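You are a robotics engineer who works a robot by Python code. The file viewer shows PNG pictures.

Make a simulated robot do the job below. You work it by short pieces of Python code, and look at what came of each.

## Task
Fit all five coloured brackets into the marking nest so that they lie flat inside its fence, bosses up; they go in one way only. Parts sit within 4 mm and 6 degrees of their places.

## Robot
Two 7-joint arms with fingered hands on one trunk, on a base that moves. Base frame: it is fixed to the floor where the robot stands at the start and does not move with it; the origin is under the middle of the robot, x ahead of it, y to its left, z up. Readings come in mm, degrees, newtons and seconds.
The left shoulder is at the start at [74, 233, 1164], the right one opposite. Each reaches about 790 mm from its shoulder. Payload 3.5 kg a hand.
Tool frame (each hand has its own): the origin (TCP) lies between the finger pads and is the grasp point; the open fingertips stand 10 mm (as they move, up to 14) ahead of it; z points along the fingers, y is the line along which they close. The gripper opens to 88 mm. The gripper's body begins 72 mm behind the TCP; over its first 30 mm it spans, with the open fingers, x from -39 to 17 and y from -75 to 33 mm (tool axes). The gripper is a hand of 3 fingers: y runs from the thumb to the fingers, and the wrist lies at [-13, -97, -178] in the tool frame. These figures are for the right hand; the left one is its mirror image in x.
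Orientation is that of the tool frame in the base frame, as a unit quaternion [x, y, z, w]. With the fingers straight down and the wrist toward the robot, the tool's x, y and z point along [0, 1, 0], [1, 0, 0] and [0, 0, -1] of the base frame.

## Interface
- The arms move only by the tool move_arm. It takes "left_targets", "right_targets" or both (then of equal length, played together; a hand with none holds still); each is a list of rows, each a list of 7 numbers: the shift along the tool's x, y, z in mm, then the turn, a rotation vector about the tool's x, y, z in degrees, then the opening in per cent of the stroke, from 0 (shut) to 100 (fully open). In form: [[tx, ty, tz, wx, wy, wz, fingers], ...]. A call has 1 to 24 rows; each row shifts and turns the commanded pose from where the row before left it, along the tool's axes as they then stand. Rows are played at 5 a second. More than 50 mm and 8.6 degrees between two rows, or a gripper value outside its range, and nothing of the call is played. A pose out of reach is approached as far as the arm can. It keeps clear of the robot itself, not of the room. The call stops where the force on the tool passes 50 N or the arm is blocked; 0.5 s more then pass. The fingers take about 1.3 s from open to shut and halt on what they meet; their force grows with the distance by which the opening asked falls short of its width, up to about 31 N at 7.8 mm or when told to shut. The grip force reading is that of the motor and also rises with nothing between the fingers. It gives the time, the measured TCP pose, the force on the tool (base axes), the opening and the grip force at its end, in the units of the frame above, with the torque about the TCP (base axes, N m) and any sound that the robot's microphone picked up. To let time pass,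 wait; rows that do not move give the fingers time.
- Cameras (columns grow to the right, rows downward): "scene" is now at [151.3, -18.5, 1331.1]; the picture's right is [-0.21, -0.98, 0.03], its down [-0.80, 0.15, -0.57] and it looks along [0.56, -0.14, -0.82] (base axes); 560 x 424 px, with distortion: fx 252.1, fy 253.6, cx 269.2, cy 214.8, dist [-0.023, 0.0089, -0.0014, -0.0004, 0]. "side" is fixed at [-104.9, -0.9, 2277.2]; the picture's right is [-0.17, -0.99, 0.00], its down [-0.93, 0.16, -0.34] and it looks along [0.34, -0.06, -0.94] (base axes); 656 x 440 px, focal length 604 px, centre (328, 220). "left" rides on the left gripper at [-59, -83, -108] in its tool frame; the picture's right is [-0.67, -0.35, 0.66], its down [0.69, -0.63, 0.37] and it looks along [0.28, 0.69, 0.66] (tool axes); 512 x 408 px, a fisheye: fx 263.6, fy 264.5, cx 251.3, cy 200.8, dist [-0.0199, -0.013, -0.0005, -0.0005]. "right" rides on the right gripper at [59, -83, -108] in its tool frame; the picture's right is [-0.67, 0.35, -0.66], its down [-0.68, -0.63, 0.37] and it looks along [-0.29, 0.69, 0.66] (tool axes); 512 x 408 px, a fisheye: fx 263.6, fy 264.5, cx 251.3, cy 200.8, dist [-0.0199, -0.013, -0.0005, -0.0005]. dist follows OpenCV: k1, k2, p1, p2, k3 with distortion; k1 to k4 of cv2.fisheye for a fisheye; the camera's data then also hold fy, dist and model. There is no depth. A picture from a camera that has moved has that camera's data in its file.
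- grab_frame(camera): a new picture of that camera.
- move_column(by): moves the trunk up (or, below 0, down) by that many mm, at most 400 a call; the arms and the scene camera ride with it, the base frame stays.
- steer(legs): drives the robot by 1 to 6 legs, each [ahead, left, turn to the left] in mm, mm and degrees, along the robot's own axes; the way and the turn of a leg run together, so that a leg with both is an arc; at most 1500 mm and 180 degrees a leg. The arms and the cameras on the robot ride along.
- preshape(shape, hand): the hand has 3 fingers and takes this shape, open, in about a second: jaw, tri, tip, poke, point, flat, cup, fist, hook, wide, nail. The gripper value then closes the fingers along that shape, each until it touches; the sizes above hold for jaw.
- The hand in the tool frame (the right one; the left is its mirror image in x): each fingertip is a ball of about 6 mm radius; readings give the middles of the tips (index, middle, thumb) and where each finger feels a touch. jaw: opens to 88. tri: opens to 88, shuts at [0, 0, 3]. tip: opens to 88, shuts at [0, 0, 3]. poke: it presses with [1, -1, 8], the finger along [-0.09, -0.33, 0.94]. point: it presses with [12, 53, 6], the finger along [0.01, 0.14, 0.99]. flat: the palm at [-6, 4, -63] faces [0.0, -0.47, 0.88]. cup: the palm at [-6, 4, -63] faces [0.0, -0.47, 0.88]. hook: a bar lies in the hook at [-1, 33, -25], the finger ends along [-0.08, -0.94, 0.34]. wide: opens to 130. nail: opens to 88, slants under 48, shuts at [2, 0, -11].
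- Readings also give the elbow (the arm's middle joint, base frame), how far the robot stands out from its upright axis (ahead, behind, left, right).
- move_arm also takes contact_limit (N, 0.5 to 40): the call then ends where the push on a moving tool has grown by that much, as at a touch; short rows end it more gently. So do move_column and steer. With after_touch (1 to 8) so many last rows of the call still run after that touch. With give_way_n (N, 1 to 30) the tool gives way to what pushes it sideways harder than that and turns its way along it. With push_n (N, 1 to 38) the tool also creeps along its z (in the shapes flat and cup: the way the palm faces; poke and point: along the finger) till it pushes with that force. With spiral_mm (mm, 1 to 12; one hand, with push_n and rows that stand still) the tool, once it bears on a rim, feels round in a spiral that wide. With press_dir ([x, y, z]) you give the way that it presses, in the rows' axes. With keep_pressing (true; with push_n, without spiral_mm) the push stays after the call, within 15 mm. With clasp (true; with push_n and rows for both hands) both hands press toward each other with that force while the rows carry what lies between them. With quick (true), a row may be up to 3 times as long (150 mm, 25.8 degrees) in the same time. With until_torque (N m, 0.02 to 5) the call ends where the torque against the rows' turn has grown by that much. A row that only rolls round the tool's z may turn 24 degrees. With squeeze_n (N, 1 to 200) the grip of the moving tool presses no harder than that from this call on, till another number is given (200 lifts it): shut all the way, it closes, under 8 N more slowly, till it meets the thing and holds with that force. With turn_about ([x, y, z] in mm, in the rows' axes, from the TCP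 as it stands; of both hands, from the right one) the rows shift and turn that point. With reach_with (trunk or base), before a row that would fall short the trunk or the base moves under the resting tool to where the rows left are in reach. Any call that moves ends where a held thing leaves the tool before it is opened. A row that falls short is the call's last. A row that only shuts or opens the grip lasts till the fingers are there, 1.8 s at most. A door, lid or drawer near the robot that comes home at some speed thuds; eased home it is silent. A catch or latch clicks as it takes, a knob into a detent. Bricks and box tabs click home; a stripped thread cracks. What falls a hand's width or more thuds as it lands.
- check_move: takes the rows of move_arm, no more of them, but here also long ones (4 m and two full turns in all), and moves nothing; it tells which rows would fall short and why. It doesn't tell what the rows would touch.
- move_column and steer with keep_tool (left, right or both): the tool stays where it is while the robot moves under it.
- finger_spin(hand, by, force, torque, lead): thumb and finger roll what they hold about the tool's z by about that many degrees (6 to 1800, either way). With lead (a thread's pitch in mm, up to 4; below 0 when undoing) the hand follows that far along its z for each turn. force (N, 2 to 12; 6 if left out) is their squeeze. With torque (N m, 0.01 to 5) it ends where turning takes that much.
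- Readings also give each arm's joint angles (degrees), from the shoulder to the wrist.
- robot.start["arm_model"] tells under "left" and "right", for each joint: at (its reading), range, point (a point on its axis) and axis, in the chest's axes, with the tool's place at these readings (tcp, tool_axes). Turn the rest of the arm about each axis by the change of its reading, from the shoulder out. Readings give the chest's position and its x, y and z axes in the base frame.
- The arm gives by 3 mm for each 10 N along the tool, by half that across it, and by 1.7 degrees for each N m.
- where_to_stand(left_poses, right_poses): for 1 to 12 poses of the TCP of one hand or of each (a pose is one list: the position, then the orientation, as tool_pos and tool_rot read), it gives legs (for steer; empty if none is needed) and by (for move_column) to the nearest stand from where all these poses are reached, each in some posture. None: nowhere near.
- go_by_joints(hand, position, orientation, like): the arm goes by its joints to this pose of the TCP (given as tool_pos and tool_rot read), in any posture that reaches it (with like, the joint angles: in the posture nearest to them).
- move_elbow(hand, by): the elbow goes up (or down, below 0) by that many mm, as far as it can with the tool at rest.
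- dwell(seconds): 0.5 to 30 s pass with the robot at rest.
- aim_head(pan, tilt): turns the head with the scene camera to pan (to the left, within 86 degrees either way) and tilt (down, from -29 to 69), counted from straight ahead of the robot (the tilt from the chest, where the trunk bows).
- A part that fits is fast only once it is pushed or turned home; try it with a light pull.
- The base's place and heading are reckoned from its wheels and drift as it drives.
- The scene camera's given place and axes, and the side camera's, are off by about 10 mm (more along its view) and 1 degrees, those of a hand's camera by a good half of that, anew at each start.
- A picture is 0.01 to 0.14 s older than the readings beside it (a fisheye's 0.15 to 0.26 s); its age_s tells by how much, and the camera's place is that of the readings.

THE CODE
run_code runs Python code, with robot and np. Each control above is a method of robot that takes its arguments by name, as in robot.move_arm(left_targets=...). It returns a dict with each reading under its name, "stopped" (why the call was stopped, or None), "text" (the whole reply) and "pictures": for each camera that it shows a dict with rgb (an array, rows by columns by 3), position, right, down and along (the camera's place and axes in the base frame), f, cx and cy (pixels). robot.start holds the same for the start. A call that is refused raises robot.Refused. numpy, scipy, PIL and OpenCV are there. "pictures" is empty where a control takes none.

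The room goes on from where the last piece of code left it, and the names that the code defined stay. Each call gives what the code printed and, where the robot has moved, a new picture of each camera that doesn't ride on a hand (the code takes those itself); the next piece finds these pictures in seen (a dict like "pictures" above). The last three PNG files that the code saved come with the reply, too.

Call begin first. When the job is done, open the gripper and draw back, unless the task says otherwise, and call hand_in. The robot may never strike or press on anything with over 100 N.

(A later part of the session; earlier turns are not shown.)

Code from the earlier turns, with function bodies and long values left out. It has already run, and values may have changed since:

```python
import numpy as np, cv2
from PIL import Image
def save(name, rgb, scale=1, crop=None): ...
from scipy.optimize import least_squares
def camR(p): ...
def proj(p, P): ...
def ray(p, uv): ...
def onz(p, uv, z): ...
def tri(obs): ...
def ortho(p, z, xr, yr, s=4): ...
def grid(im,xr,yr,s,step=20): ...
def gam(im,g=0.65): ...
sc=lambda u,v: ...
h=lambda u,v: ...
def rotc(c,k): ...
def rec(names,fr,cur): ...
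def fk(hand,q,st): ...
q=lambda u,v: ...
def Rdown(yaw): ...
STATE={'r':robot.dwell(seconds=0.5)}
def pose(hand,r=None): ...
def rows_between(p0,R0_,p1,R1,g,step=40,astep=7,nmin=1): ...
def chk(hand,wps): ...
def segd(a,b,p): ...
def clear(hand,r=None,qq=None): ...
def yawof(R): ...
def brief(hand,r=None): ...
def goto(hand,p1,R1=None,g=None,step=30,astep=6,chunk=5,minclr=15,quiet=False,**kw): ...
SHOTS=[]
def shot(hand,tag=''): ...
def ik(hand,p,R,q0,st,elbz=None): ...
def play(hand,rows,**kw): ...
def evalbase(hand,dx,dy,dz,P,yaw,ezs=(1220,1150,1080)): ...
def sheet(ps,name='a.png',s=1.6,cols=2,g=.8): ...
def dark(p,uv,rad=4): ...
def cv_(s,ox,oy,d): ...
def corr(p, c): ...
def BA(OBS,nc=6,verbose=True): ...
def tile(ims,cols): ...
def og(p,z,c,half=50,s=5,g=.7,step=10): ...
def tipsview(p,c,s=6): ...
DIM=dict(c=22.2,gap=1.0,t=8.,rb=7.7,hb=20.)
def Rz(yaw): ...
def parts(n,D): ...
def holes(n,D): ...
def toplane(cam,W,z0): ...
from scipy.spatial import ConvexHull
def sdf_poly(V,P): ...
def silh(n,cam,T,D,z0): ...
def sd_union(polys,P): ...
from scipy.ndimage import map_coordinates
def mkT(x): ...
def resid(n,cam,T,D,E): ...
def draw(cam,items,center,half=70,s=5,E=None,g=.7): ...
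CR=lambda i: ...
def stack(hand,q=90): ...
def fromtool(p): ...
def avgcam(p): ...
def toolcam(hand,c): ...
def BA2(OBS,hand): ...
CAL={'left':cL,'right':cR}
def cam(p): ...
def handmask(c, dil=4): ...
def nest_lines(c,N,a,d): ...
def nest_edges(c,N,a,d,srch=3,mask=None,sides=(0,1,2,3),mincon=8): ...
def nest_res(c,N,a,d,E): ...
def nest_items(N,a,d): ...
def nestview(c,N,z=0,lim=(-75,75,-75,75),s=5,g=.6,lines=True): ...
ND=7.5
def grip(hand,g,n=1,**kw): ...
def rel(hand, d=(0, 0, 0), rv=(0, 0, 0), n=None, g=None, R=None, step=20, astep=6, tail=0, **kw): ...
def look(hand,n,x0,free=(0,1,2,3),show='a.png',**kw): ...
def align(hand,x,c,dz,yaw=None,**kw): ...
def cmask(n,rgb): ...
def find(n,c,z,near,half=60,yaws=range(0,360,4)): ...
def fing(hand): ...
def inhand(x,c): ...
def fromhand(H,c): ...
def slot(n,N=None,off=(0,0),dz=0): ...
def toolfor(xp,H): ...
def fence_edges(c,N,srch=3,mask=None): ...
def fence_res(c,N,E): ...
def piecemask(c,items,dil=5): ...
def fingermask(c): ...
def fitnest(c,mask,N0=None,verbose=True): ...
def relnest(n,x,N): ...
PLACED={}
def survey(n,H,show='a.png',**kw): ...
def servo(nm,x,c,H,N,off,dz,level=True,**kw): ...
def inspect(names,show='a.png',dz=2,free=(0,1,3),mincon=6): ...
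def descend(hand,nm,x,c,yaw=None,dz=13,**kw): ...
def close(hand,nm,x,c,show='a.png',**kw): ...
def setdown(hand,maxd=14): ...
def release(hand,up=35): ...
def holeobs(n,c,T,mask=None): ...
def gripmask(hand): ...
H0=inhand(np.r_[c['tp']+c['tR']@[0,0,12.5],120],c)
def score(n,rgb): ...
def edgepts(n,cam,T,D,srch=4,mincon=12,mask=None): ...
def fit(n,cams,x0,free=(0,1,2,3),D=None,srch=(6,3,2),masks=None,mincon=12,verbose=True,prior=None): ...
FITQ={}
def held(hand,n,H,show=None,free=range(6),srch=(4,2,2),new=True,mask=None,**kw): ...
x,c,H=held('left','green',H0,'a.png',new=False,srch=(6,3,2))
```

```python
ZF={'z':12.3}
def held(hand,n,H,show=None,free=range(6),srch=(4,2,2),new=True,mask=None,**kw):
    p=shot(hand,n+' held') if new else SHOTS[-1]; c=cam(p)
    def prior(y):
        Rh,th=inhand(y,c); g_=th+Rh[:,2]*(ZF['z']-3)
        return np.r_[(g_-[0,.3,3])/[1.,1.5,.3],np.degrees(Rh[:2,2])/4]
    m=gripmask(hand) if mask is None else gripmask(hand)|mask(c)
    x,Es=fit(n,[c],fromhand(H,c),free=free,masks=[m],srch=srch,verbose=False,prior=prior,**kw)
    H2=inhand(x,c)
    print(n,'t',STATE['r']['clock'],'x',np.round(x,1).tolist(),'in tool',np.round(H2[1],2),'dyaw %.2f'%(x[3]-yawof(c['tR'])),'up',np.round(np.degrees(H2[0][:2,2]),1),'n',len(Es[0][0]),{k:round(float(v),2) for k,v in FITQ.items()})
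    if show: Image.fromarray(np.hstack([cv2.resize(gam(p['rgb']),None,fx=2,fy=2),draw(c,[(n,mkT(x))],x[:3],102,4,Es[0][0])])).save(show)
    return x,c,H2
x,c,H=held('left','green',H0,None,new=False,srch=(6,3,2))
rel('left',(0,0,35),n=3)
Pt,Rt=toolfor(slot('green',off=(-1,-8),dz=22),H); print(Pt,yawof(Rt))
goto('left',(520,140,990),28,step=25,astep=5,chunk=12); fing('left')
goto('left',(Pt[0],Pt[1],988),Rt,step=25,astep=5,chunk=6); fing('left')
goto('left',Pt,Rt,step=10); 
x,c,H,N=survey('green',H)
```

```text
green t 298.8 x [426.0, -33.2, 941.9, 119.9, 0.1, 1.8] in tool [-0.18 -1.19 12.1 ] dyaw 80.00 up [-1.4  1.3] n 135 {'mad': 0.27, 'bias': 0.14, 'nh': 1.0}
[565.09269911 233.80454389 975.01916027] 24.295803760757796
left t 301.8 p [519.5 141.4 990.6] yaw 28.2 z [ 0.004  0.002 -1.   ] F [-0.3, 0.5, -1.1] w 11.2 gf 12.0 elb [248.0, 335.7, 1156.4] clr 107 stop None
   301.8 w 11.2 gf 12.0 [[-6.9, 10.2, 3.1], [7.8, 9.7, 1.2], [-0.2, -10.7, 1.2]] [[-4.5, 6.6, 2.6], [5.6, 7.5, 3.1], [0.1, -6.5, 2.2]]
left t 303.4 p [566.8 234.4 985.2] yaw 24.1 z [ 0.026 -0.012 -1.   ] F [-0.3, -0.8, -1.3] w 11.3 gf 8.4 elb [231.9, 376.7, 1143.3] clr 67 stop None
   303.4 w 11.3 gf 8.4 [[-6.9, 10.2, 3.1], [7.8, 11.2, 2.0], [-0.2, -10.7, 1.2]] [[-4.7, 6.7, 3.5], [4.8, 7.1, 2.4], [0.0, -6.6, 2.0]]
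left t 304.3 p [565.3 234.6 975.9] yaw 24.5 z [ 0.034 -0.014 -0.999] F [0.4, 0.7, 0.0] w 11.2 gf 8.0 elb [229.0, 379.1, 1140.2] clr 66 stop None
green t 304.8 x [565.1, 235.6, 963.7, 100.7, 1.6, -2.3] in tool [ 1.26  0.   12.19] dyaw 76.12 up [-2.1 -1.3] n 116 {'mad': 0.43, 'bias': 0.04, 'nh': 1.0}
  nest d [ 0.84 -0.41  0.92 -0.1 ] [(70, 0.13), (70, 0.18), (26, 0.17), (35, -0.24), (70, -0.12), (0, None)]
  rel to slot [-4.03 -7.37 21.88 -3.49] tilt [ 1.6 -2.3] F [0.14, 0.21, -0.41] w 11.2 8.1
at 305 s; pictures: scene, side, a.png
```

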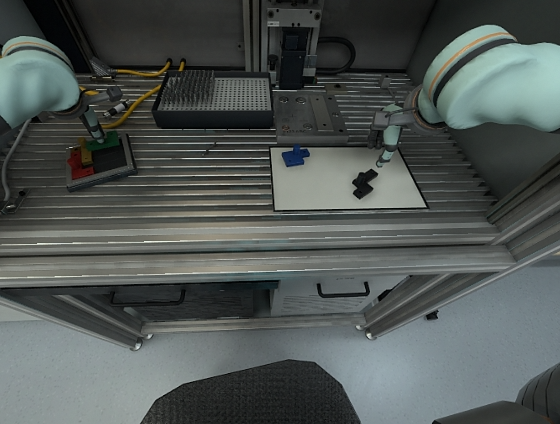

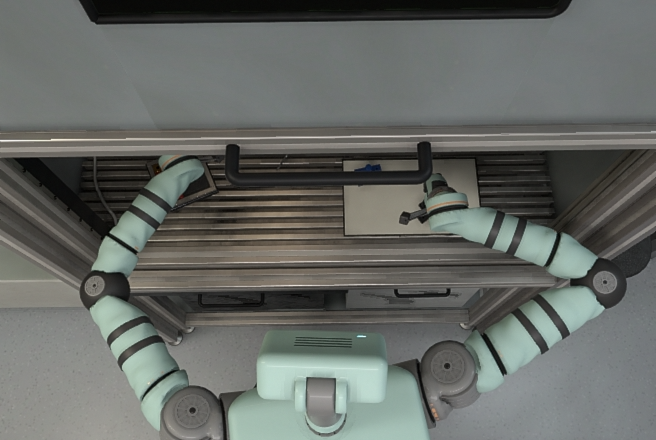

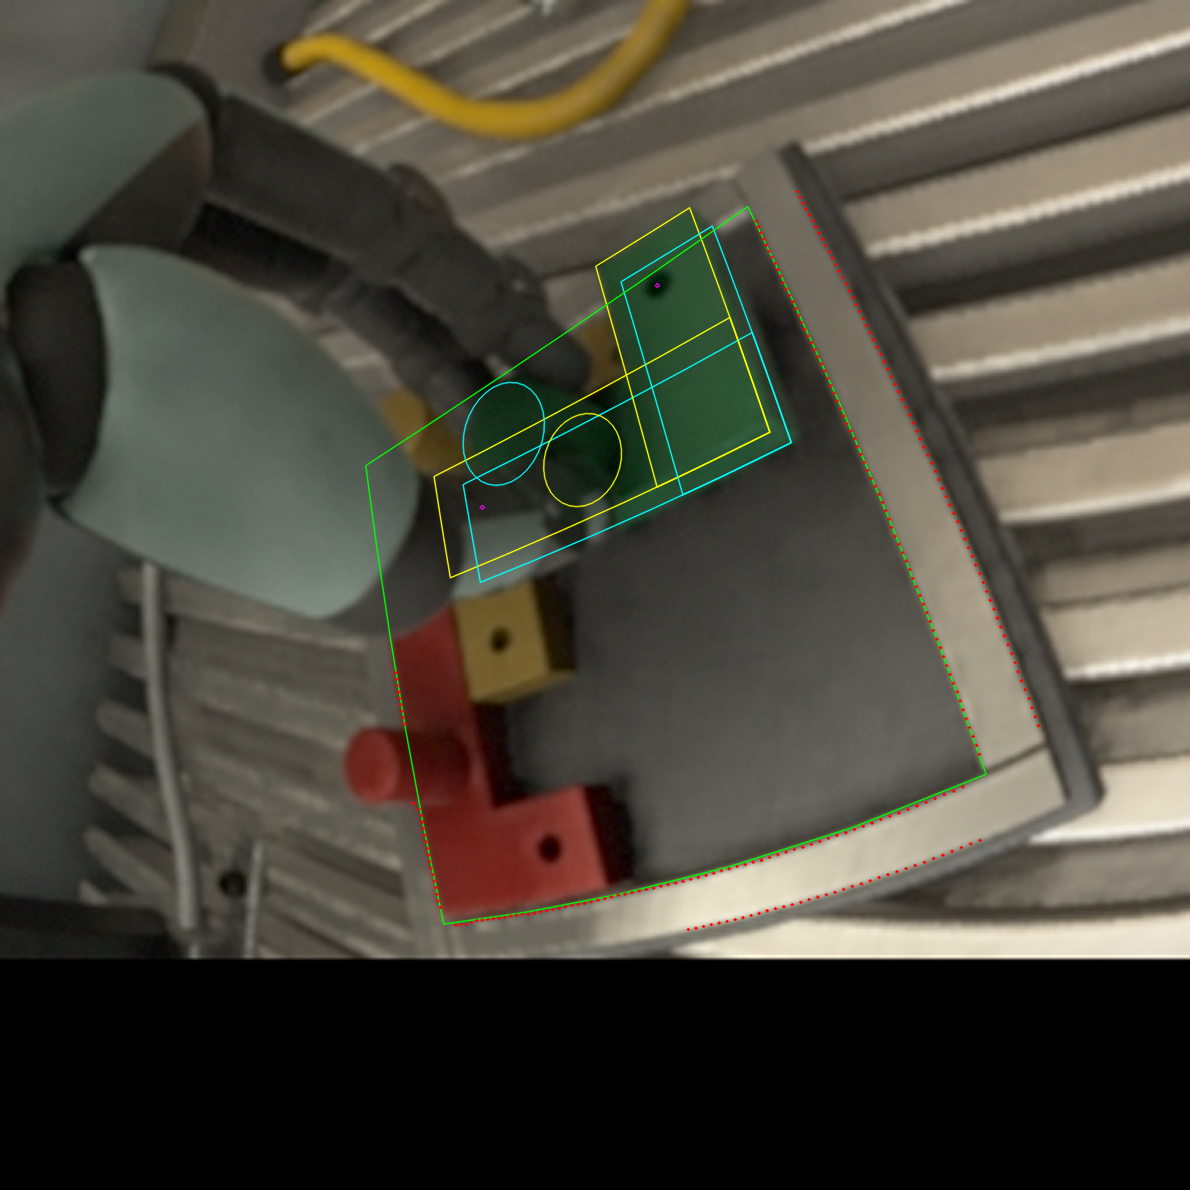

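```python
x,c,H=held('left','green',H,None,new=False,srch=(6,4,3,2),mincon=8)
Es=edgepts('green',c,mkT(x),DIM,2,8,gripmask('left'))
Image.fromarray(np.hstack([draw(c,[],x[:3]+[10,-12,0],60,7,g=.5),draw(c,[('green',mkT(x))],x[:3]+[10,-12,0],60,7,Es[0],g=.5)])).save('a.png')
print(relnest('green',x,N))
```

```text
green t 304.8 x [564.6, 235.0, 963.8, 101.7, 0.6, -1.9] in tool [ 0.92 -0.71 12.11] dyaw 77.18 up [-1.3 -0.5] n 130 {'mad': 0.37, 'bias': 0.07, 'nh': 1.0}
[-3.57981618 -8.01117348 21.95194461 -2.4366958 ]
at 305 s; pictures: a.png
```

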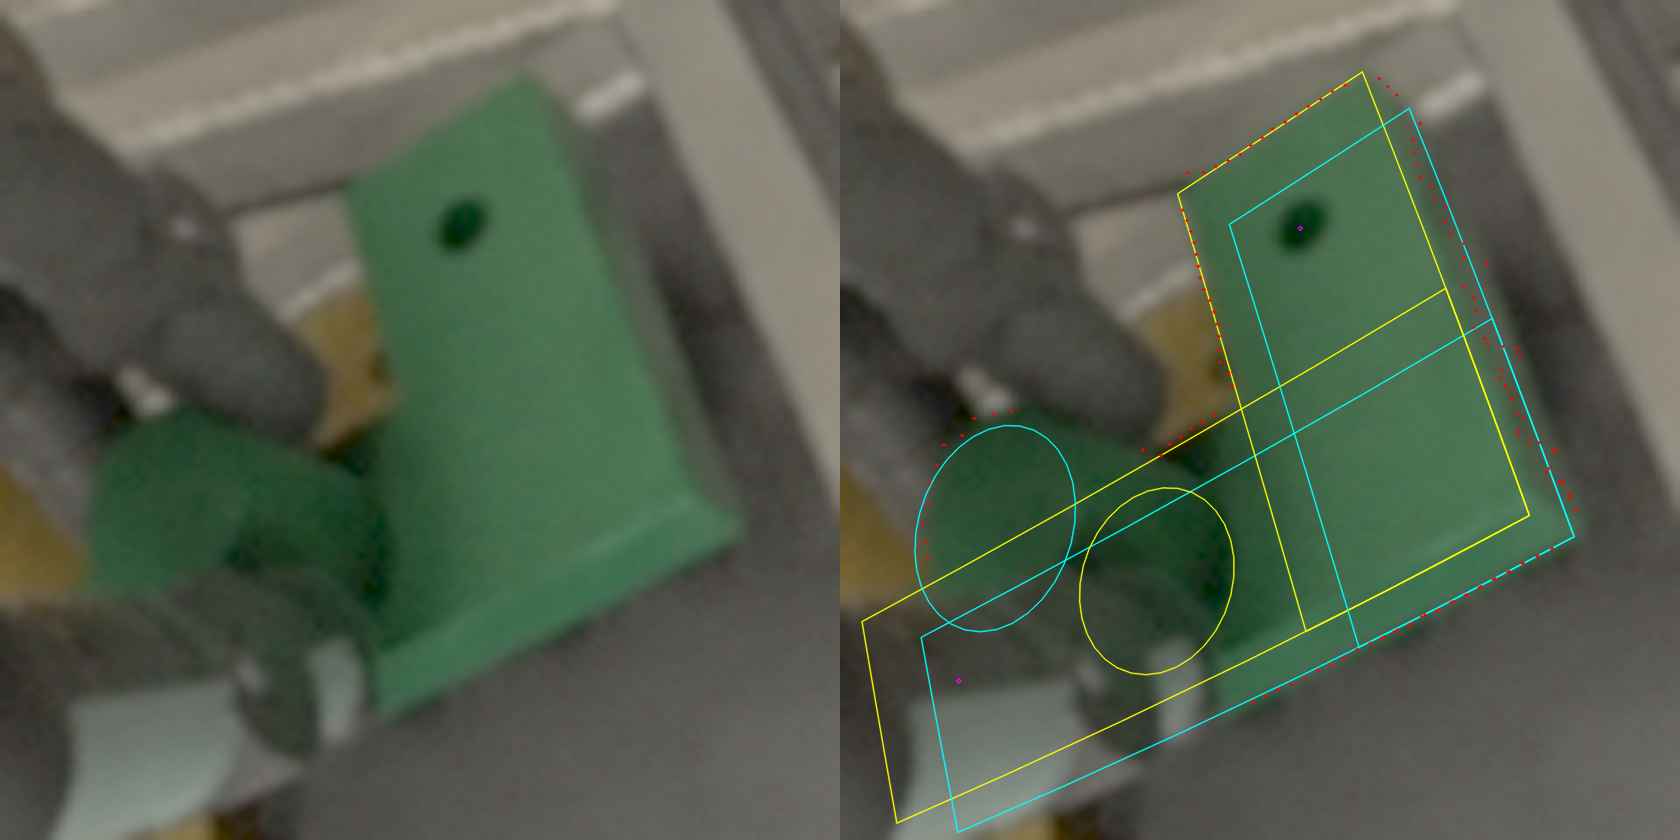

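```python
def fitdims(sets):
    D=dict(DIM); keys=['c','gap','t','rb','hb']
    xs=[np.array(x0,float) for n,i,x0 in sets]; cams_=[cam(i) for n,i,x0 in sets]
    for j,(n,i,x0) in enumerate(sets): xs[j],_=fit(n,[cams_[j]],x0,free=(0,1,3),verbose=False)
    z0=[x0[2] for n,i,x0 in sets]
    for it in range(2):
        Es=[edgepts(n,cams_[j],mkT(xs[j]),D,2.5) for j,(n,i,x0) in enumerate(sets)]
        Hs=[holeobs(n,cams_[j],mkT(xs[j])) for j,(n,i,x0) in enumerate(sets)]
        def f(v):
            D2=dict(zip(keys,v[:5])); e=[]
            for j,(n,i,x0) in enumerate(sets):
                y=v[5+4*j:9+4*j]; T=mkT(y); e.append(resid(n,cams_[j],T,D2,Es[j]))
                for h_,q_ in Hs[j]: e.append(np.tile(proj(cams_[j],T[0]@(h_*D2['c']/DIM['c'])+T[1])-q_,15))
                e.append(np.full(10,(y[2]-z0[j])*.2))
            return np.concatenate(e)
        s=least_squares(f,np.r_[[D[k] for k in keys],np.ravel(xs)],loss='cauchy',f_scale=.5,max_nfev=12)
        D=dict(zip(keys,s.x[:5])); xs=list(s.x[5:].reshape(-1,4)); print({k:round(v,2) for k,v in D.items()},np.median(np.abs(s.fun)),[len(h_) for h_ in Hs],np.round([x_[2] for x_ in xs],1))
    return D
xg=[383.7,-171.3,935,-152.2]; xb=[486.9,-196,934.6,3.7]; xk=[374.1,-311,934.6,25.6]
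D1=fitdims([('green',5,xg),('green',7,xg),('green',8,xg),('green',13,[383.7,-173.3,935.3,-152.2]),('blue',4,xb),('blue',8,xb),('blue',11,[486.9,-198,935,3.7]),('black',3,xk),('black',4,xk)])
```

```text
{'c': np.float64(21.99), 'gap': np.float64(0.75), 't': np.float64(8.68), 'rb': np.float64(7.65), 'hb': np.float64(20.07)} 0.1362379508488843 [2, 2, 2, 2, 2, 2, 1, 2, 2] [936.1 937.8 936.2 936.2 934.1 934.2 933.5 934.6 933.2]
{'c': np.float64(21.99), 'gap': np.float64(0.76), 't': np.float64(8.7), 'rb': np.float64(7.65), 'hb': np.float64(20.06)} 0.1326299392599995 [2, 2, 2, 2, 2, 2, 1, 2, 2] [936.1 937.8 936.2 936.2 934.1 934.2 933.5 934.6 933.2]
at 305 s; pictures: none, as the robot has not moved
```

```python
DIM.update(c=22.,gap=.75,t=8.9,rb=7.65,hb=20.)
x,c,H=held('left','green',H,None,new=False,srch=(6,4,3,2),mincon=8); print(relnest('green',x,N))
servo('green',x,c,H,N,(-.6,-5),14,n=3)
def survey(n,H,show='a.png',zoom=True,**kw):
    x,c,H=held('left',n,H,**kw)
    items=[(n,mkT(x))]
    N,E=fitnest(c,handmask(c,8)|gripmask('left')|piecemask(c,items))
    d=relnest(n,x,N); print('  rel to slot',np.round(d,2),'tilt',np.round(x[4:],1),'F',STATE['r'].get('left_mean force'),'w',STATE['r']['left_gripper_width'],STATE['r']['left_finger_force'])
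    if show:
        Es=edgepts(n,c,mkT(x),DIM,2,8,gripmask('left'))
        Image.fromarray(np.hstack([draw(c,[],x[:3],105,4,g=.5),draw(c,items+nest_items(N,55.4,ND)[:1],x[:3],105,4,np.vstack([E[:,1:3],Es[0]]),g=.5)])).save(show)
    return x,c,H,N
x,c,H,N=survey('green',H,mincon=8)
```

```text
green t 304.8 x [565.2, 235.2, 963.7, 102.9, 1.9, -0.1] in tool [ 0.78 -0.13 12.21] dyaw 78.31 up [-3.3  0.6] n 133 {'mad': 0.29, 'bias': 0.04, 'nh': 1.0}
[-3.54109361 -7.42008431 21.8675185  -1.30733133]
  move [ 3.08 -1.84 -7.86] [-1.93  0.04  1.31]
green t 306.4 x [568.1, 232.0, 955.9, 104.6, 1.3, 0.4] in tool [ 0.71 -0.09 12.18] dyaw 78.74 up [-4.8  0.1] n 132 {'mad': 0.28, 'bias': 0.06, 'nh': 1.0}
  nest d [ 0.03 -0.62  1.01 -0.04] [(62, 0.08), (39, 0.24), (28, 0.14), (19, -0.27), (70, -0.08), (0, None)]
  rel to slot [ 0.23 -4.58 13.97  0.33] tilt [1.3 0.4] F [-0.32, -0.04, -0.45] w 11.2 8.7
at 306 s; pictures: scene, side, a.png
```

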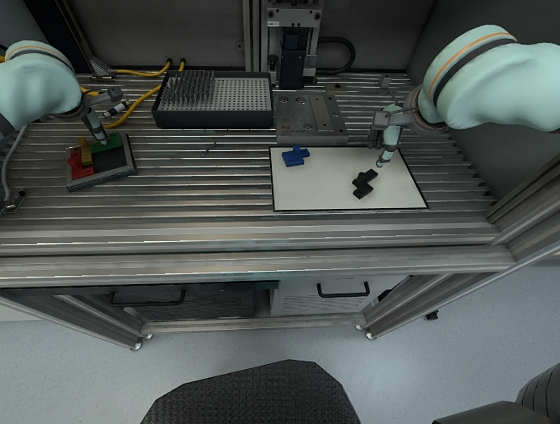

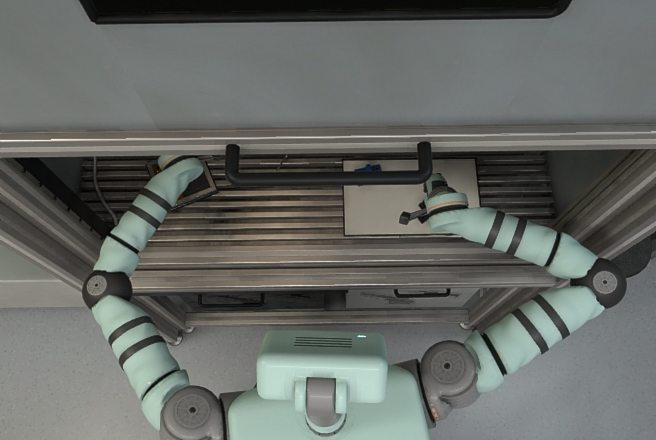

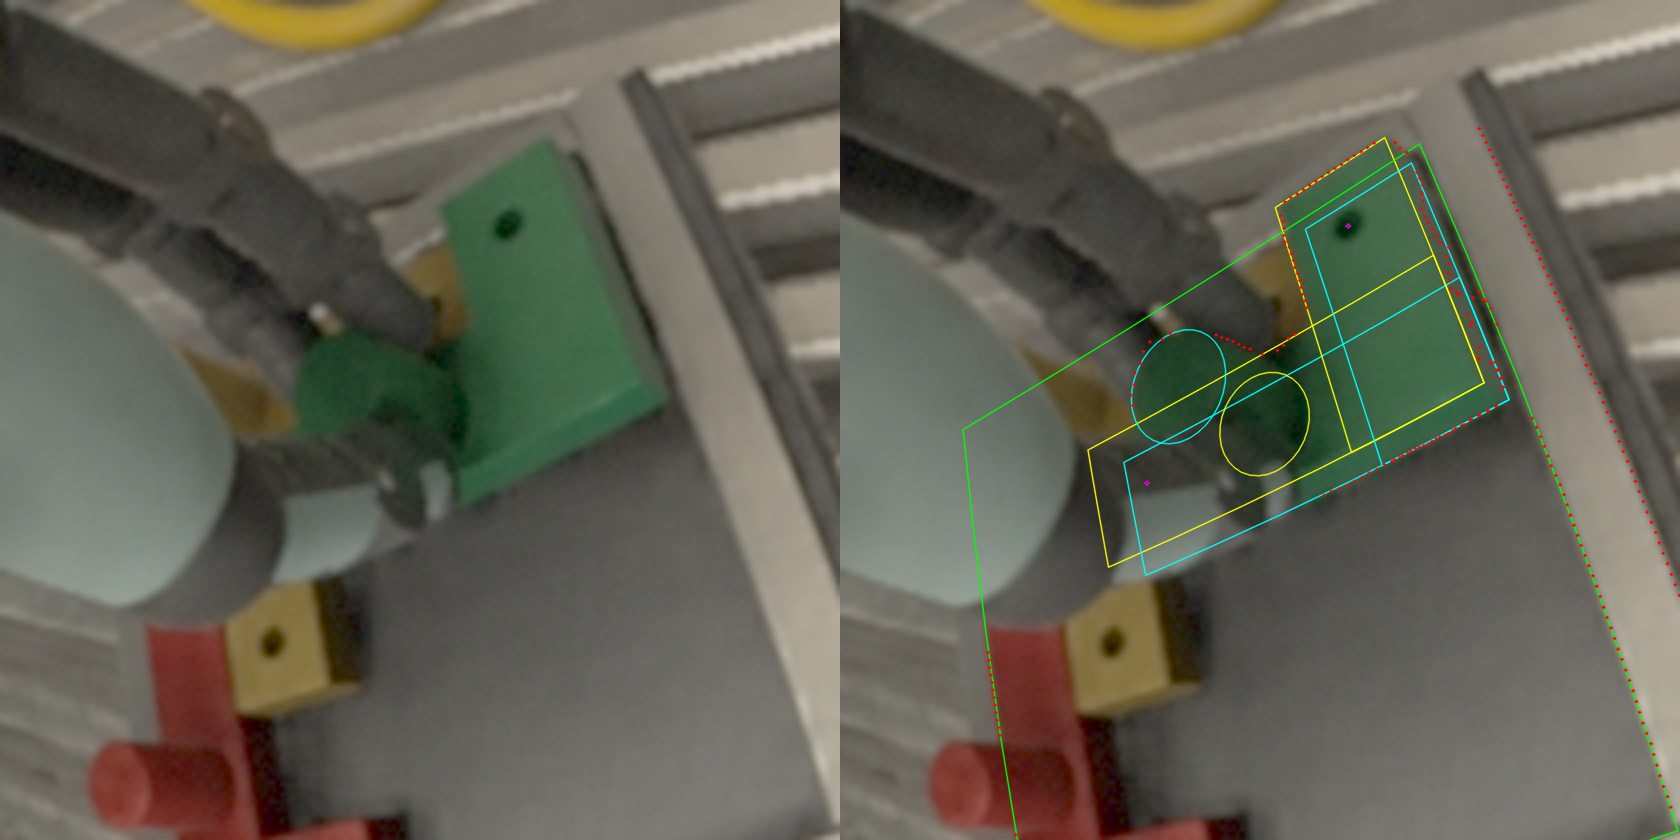

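```python
nR=mkT(N)[0]
rel('left',nR@[-.7,1,0]+[0,0,-2],n=1)
x,c,H,N=survey('green',H,mincon=8,show=None)
d=relnest('green',x,N)
r=rel('left',nR@[np.clip(-.5-d[0],-1,1)*.7,0,0]+[0,0,3.5-d[2]],n=6,contact_limit=3); brief('left')
x,c,H,N=survey('green',H,mincon=8)
```

```text
green t 307.3 x [568.3, 232.9, 954.4, 104.5, 1.6, 0.1] in tool [ 0.82 -0.02 12.18] dyaw 78.66 up [-5.  -0.3] n 133 {'mad': 0.35, 'bias': 0.06, 'nh': 1.0}
  nest d [-0.27 -0.59  1.18 -0.02] [(55, 0.08), (39, 0.26), (30, 0.15), (17, -0.26), (70, -0.09), (0, None)]
  rel to slot [-0.48 -3.87 12.29  0.27] tilt [1.6 0.1] F [-0.12, -0.18, -0.81] w 11.2 8.8
left t 308.8 p [568.6 234.7 958.5] yaw 25.8 z [ 0.033 -0.053 -0.998] F [-0.3, -0.5, -0.4] w 10.0 gf 8.0 elb [228.0, 374.5, 1130.1] clr 66 stop None
green t 309.3 x [568.3, 234.3, 945.8, 105.7, 0.5, -1.2] in tool [ 0.43 -0.23 12.19] dyaw 79.82 up [-3.4 -1. ] n 138 {'mad': 0.17, 'bias': 0.14, 'nh': 1.0}
  nest d [ 0.37  0.64  1.68 -0.05] [(48, 0.06), (36, 0.29), (28, 0.11), (12, -0.3), (70, -0.11), (0, None)]
  rel to slot [-0.8  -4.48  3.25  1.43] tilt [ 0.5 -1.2] F [0.17, -0.01, -0.56] w 10.0 8.7
at 309 s; pictures: scene, side, a.png
```

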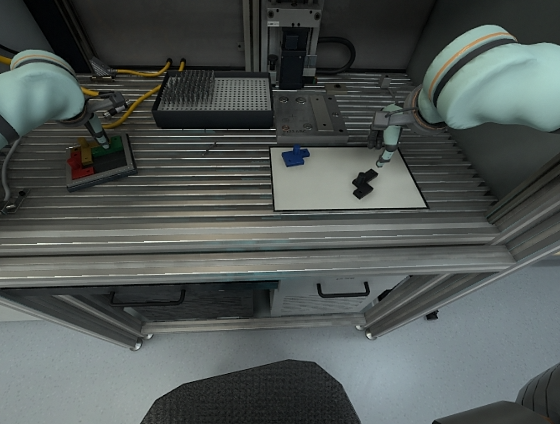

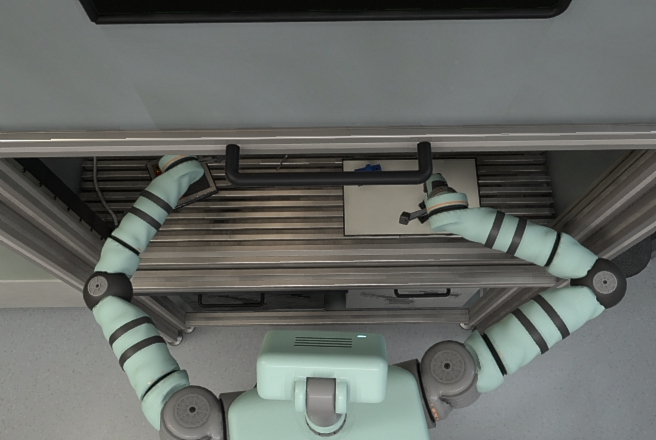

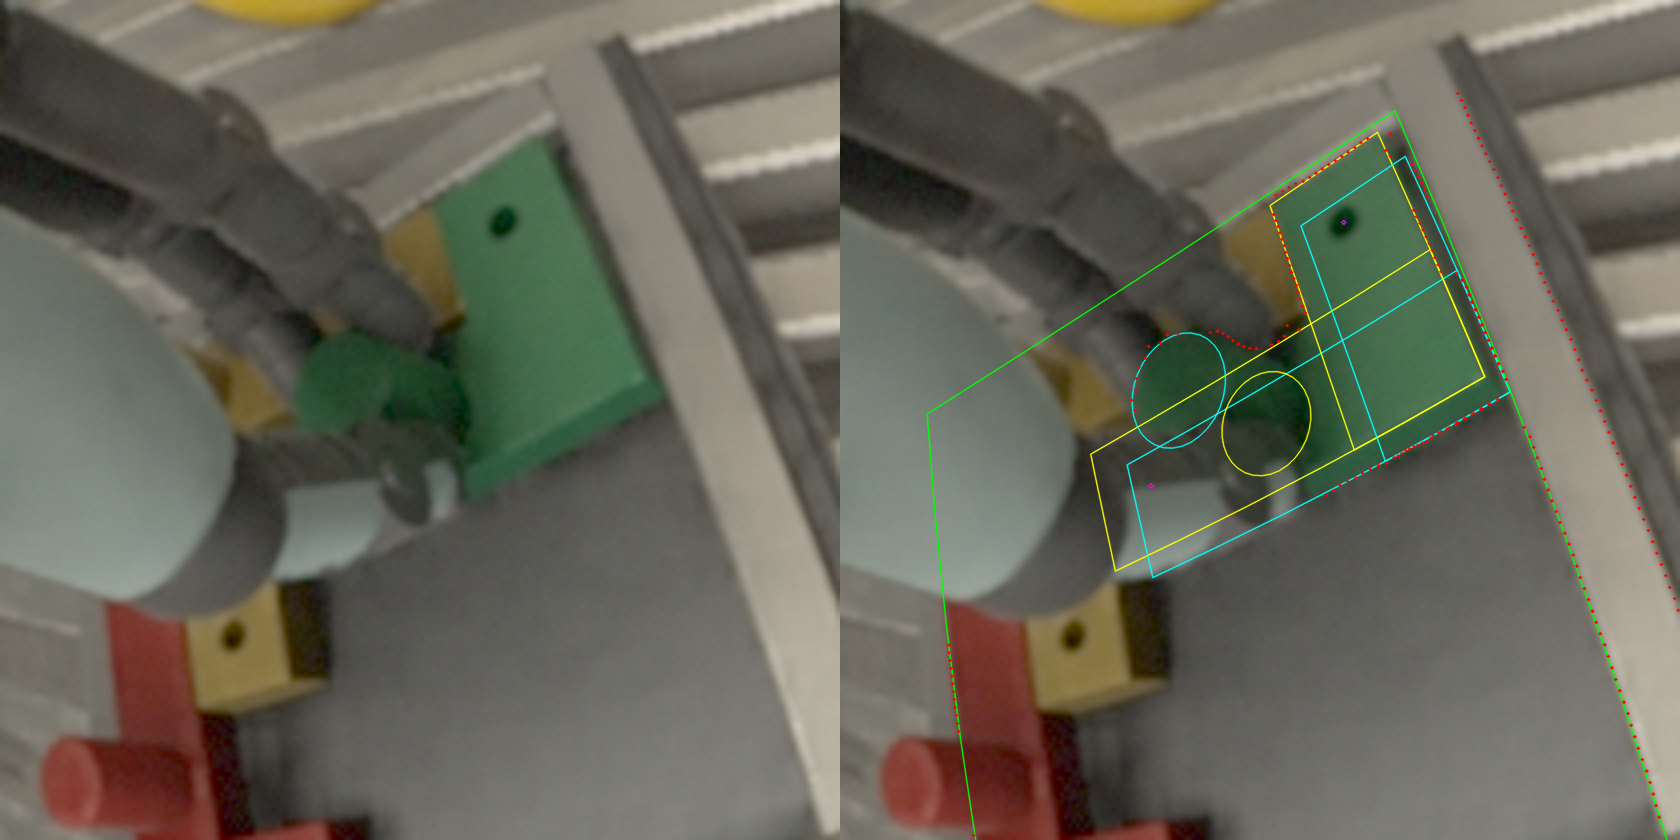

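```python
nR=mkT(N)[0]
r=rel('left',nR@[.5,5.6,0]+[0,0,-.5],(0,0,-1.1),n=6,contact_limit=2.5); brief('left')
x,c,H,N=survey('green',H,mincon=8,show=None)
r=setdown('left',6)
x,c,H,N=survey('green',H,mincon=8)
```

```text
left t 310.9 p [575.1 234.5 957.2] yaw 24.9 z [ 0.026 -0.052 -0.998] F [-1.2, -0.1, -0.1] w 10.7 gf 8.6 elb [231.8, 371.5, 1129.3] clr 67 stop None
green t 311.4 x [573.7, 234.2, 945.1, 103.6, 2.6, 1.1] in tool [ 1.4  -0.61 12.15] dyaw 78.73 up [-6.2  0. ] n 138 {'mad': 0.12, 'bias': 0.11, 'nh': 1.0}
  nest d [ 0.29 -0.46  1.25 -0.01] [(21, 0.02), (39, 0.3), (31, 0.1), (1, -0.33), (70, -0.1), (0, None)]
  rel to slot [-0.45  1.12  2.99 -0.65] tilt [2.6 1.1] F [-0.83, 0.34, -0.29] w 10.7 8.2
    ["stopped in row 4 (left hand): the force on the tool changed by as much as was asked; the commanded pose now lies on the row's line, as far along as the tool got"]
left t 312.7 p [574.4 234.9 955.6] yaw 24.9 z [ 0.027 -0.05  -0.998] F [0.2, 1.3, 2.2] w 10.7 gf 10.8 elb [232.4, 371.6, 1124.8] clr 66 stop stopped in row 4 (left hand): the force on the tool changed by as much as was asked; the commanded pose now lies on the row's line, as far along as the tool got
green t 313.2 x [574.2, 235.8, 943.3, 103.3, 2.1, -0.2] in tool [ 1.21 -0.22 12.1 ] dyaw 78.42 up [-5.  -0.9] n 136 {'mad': 0.16, 'bias': 0.08, 'nh': 1.0}
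  nest d [ 0.71  0.5   1.71 -0.08] [(21, -0.0), (38, 0.32), (31, 0.12), (0, None), (70, -0.1), (0, None)]
  rel to slot [-1.07  1.36  0.7  -0.95] tilt [ 2.1 -0.2] F [-1.24, 0.23, 1.46] w 10.7 11.7
at 313 s; pictures: scene, side, a.png
```

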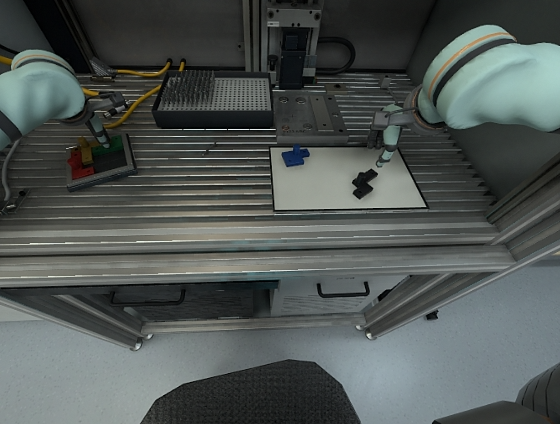

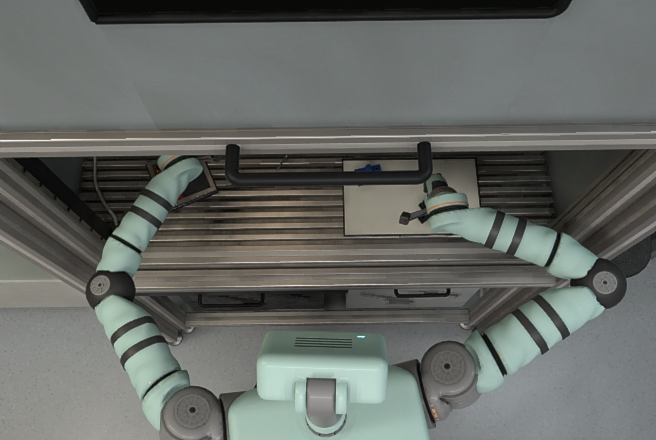

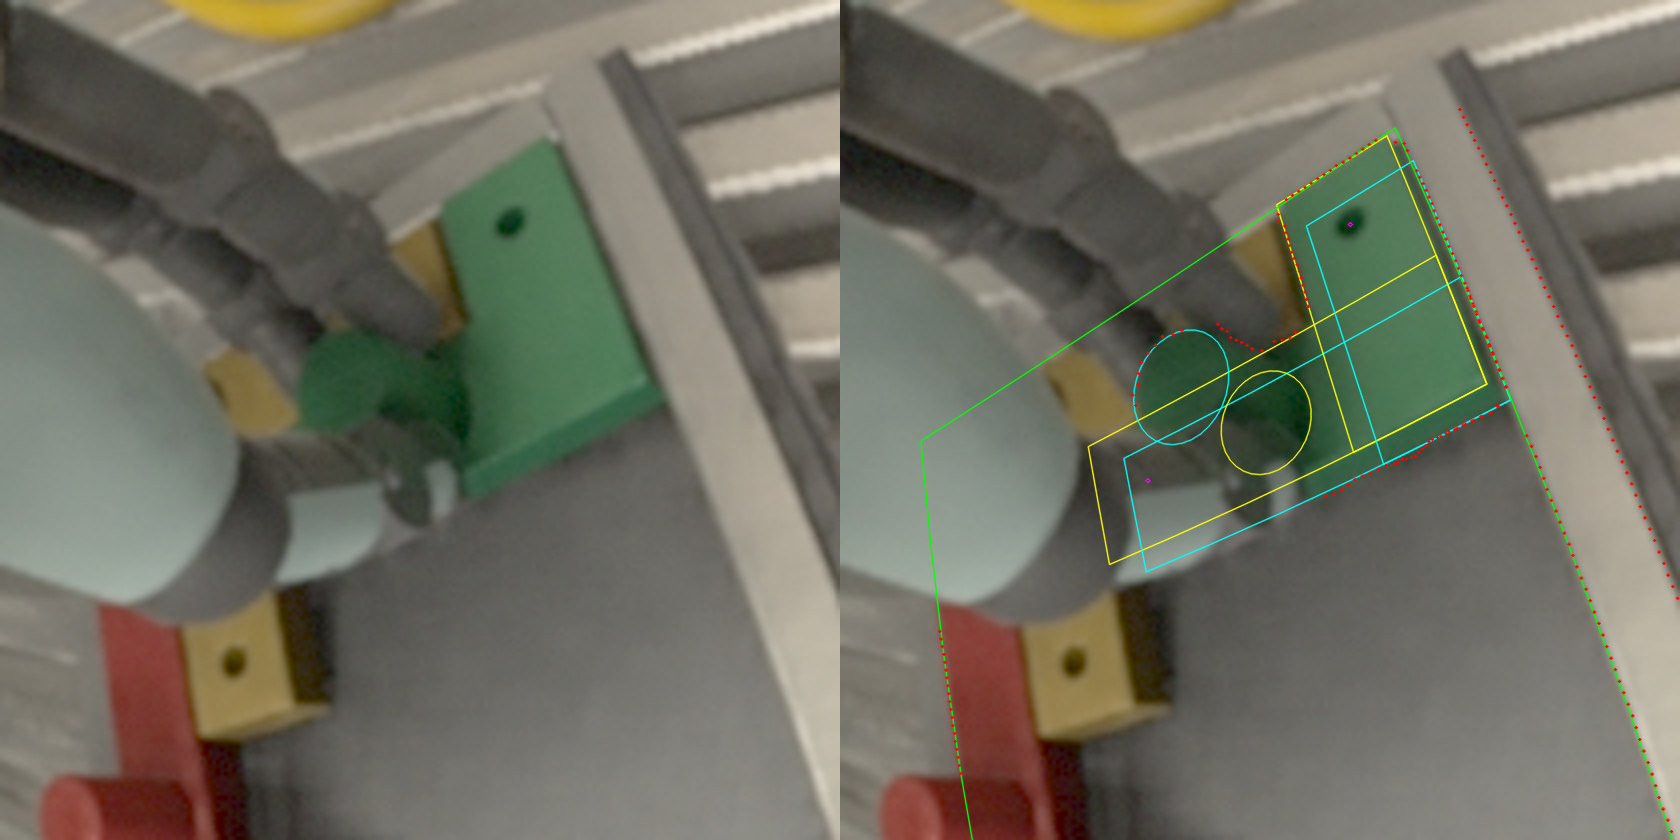

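```python
release('left',30)
PLACED['green']=True
goto('left',(535,285,1010),25)
c,N,o=inspect(['red','yellow','green'],dz=1.2,mincon=10)
```

```text
315.2 w 32.5 gf 0.0 [[-8.0, 21.4, 2.9], [8.2, 22.7, 3.1], [0.0, -23.5, 2.1]] None
left t 317.3 p [ 534.   287.  1009.6] yaw 24.7 z [ 0.002 -0.001 -1.   ] F [-0.8, -0.7, 0.5] w 32.9 gf 0.0 elb [202.6, 417.7, 1158.8] clr 42 stop None
  nest d [-0.66  0.84  2.15 -0.1 ] [(70, 0.14), (70, 0.28), (41, -0.11), (70, -0.11), (70, -0.25), (36, 0.2)]
red [-0.46 -1.03  1.2  -0.28] 187 []
yellow [-0.58  0.87  1.2  -0.74] 139 []
green [ 0.52  0.88  1.2  -1.01] 195 []
at 318 s; pictures: scene, side, a.png
```

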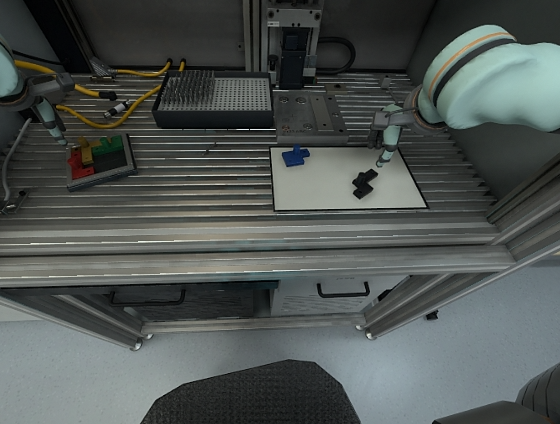

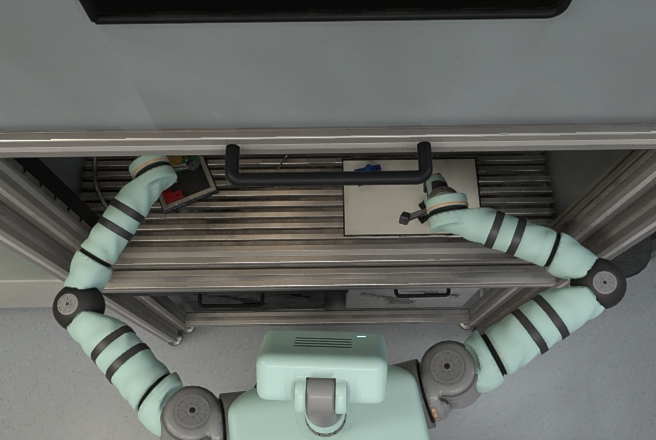

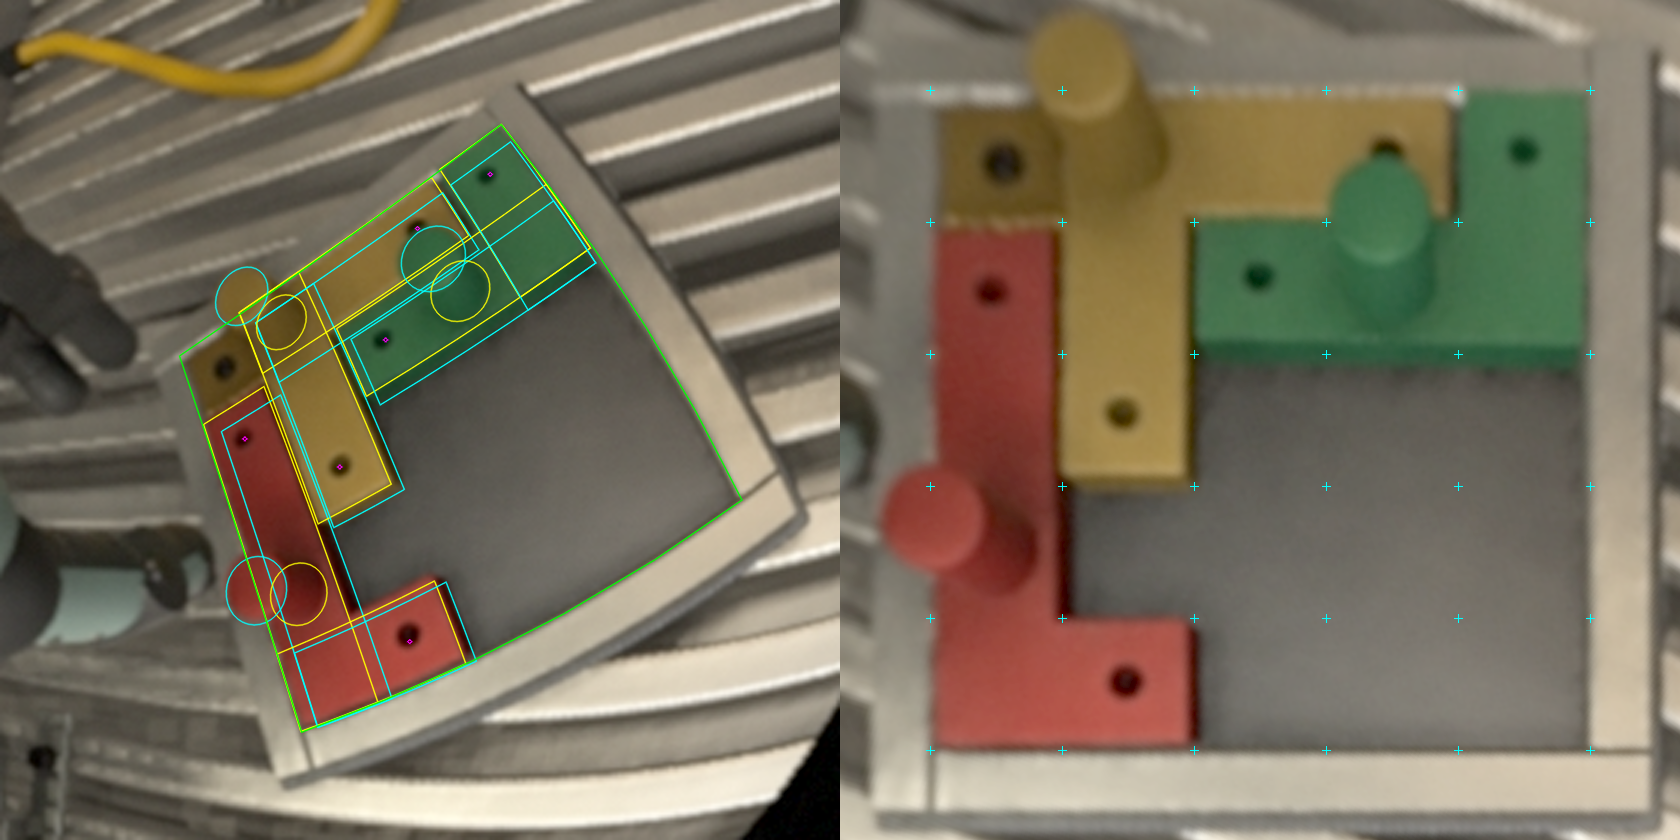

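```python
def look(hand,n,x0,free=(0,1,2,3),show='a.png',**kw):
    p=shot(hand,n); c=cam(p)
    m=handmask(c) if n!='green' else np.zeros((408,512),bool)
    if n=='black':
        tips=np.array(p['st'][hand+'_fingertips']); mm=np.zeros((408,512),np.uint8); tc=toolcam(hand,CAL[hand])
        for t_,back in zip(tips,([0,22,-45],[0,22,-45],[0,-14,-35])):
            for a_ in np.linspace(0,1,12):
                P_=t_+a_*np.array(back); uv=proj(tc,P_); cv2.circle(mm,(int(uv[0]),int(uv[1])),int(264*(9.5+3*a_)/np.linalg.norm(P_-tc['position'])),1,-1)
        m=m|(mm>0)
    x,Es=fit(n,[c],x0,free=free,masks=[m],**kw)
    print('  tool',np.round(c['tp'],1),'yaw %.1f'%yawof(c['tR']),'z',np.round(c['tR'][:,2],3),' boss foot in tool',np.round(c['tR'].T@(x[:3]-c['tp']),1))
    if show: Image.fromarray(np.hstack([cv2.resize(gam(p['rgb']),None,fx=2,fy=2),draw(c,[(n,mkT(x))],x[:3],102,4,Es[0][0])])).save(show)
    return x,c
goto('left',(505,290,1040),15)
goto('right',(374,-311,1000),-15,chunk=3); grip('right',38)
x,c=look('right','black',[374.1,-311,934.8,25.6],srch=(8,4,2),show=None)
x[2]=935
x,c=descend('right','black',x,c,free=(0,1,3))
Image.fromarray(draw(c,[('black',mkT(x))],x[:3],102,4)).save('a.png')
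```

```text
left t 318.6 p [ 503.6  289.3 1039.1] yaw 14.8 z [ 0.008  0.004 -1.   ] F [-0.4, 0.4, 0.5] w 32.9 gf 0.0 elb [177.9, 448.1, 1172.5] clr 44 stop None
right t 320.1 p [ 373.7 -310.6  999.3] yaw -15.3 z [-0.002 -0.001 -1.   ] F [-0.5, 0.3, 0.9] w 34.4 gf 0.1 elb [82.6, -506.7, 1217.0] clr 55 stop None
black [ 373.87 -310.83  933.91   25.43] n 217 holes 2 mad 0.13 bias -0.10
  tool [ 374.  -310.5  999.4] yaw -15.3 z [-0.002 -0.002 -1.   ]  boss foot in tool [-0.2  0.1 65.4]
  move [ -0.1  -0.3 -31.4] [ 0.09 -0.12 -0.  ]
black [ 374.33 -310.8   935.     25.66] n 184 holes 2 mad 0.14 bias -0.25
  tool [ 374.1 -311.5  968.8] yaw -15.3 z [-0.002 -0.002 -1.   ]  boss foot in tool [ 0.8  0.1 33.8]
  move [  0.2   0.7 -20.8] [ 0.09 -0.1  -0.  ]
right t 323.5 p [ 375.3 -311.6  947.4] yaw -15.0 z [ 0.005  0.006 -1.   ] F [0.5, 0.5, -0.1] w 34.4 gf 0.0 elb [85.1, -507.1, 1194.4] clr 51 stop None
black [ 375.07 -311.55  935.     25.63] n 127 holes 0 mad 0.11 bias -0.12
  tool [ 374.7 -311.4  947.3] yaw -14.9 z [ 0.005  0.005 -1.   ]  boss foot in tool [-0.2  0.3 12.3]
at 324 s; pictures: scene, side, a.png
```

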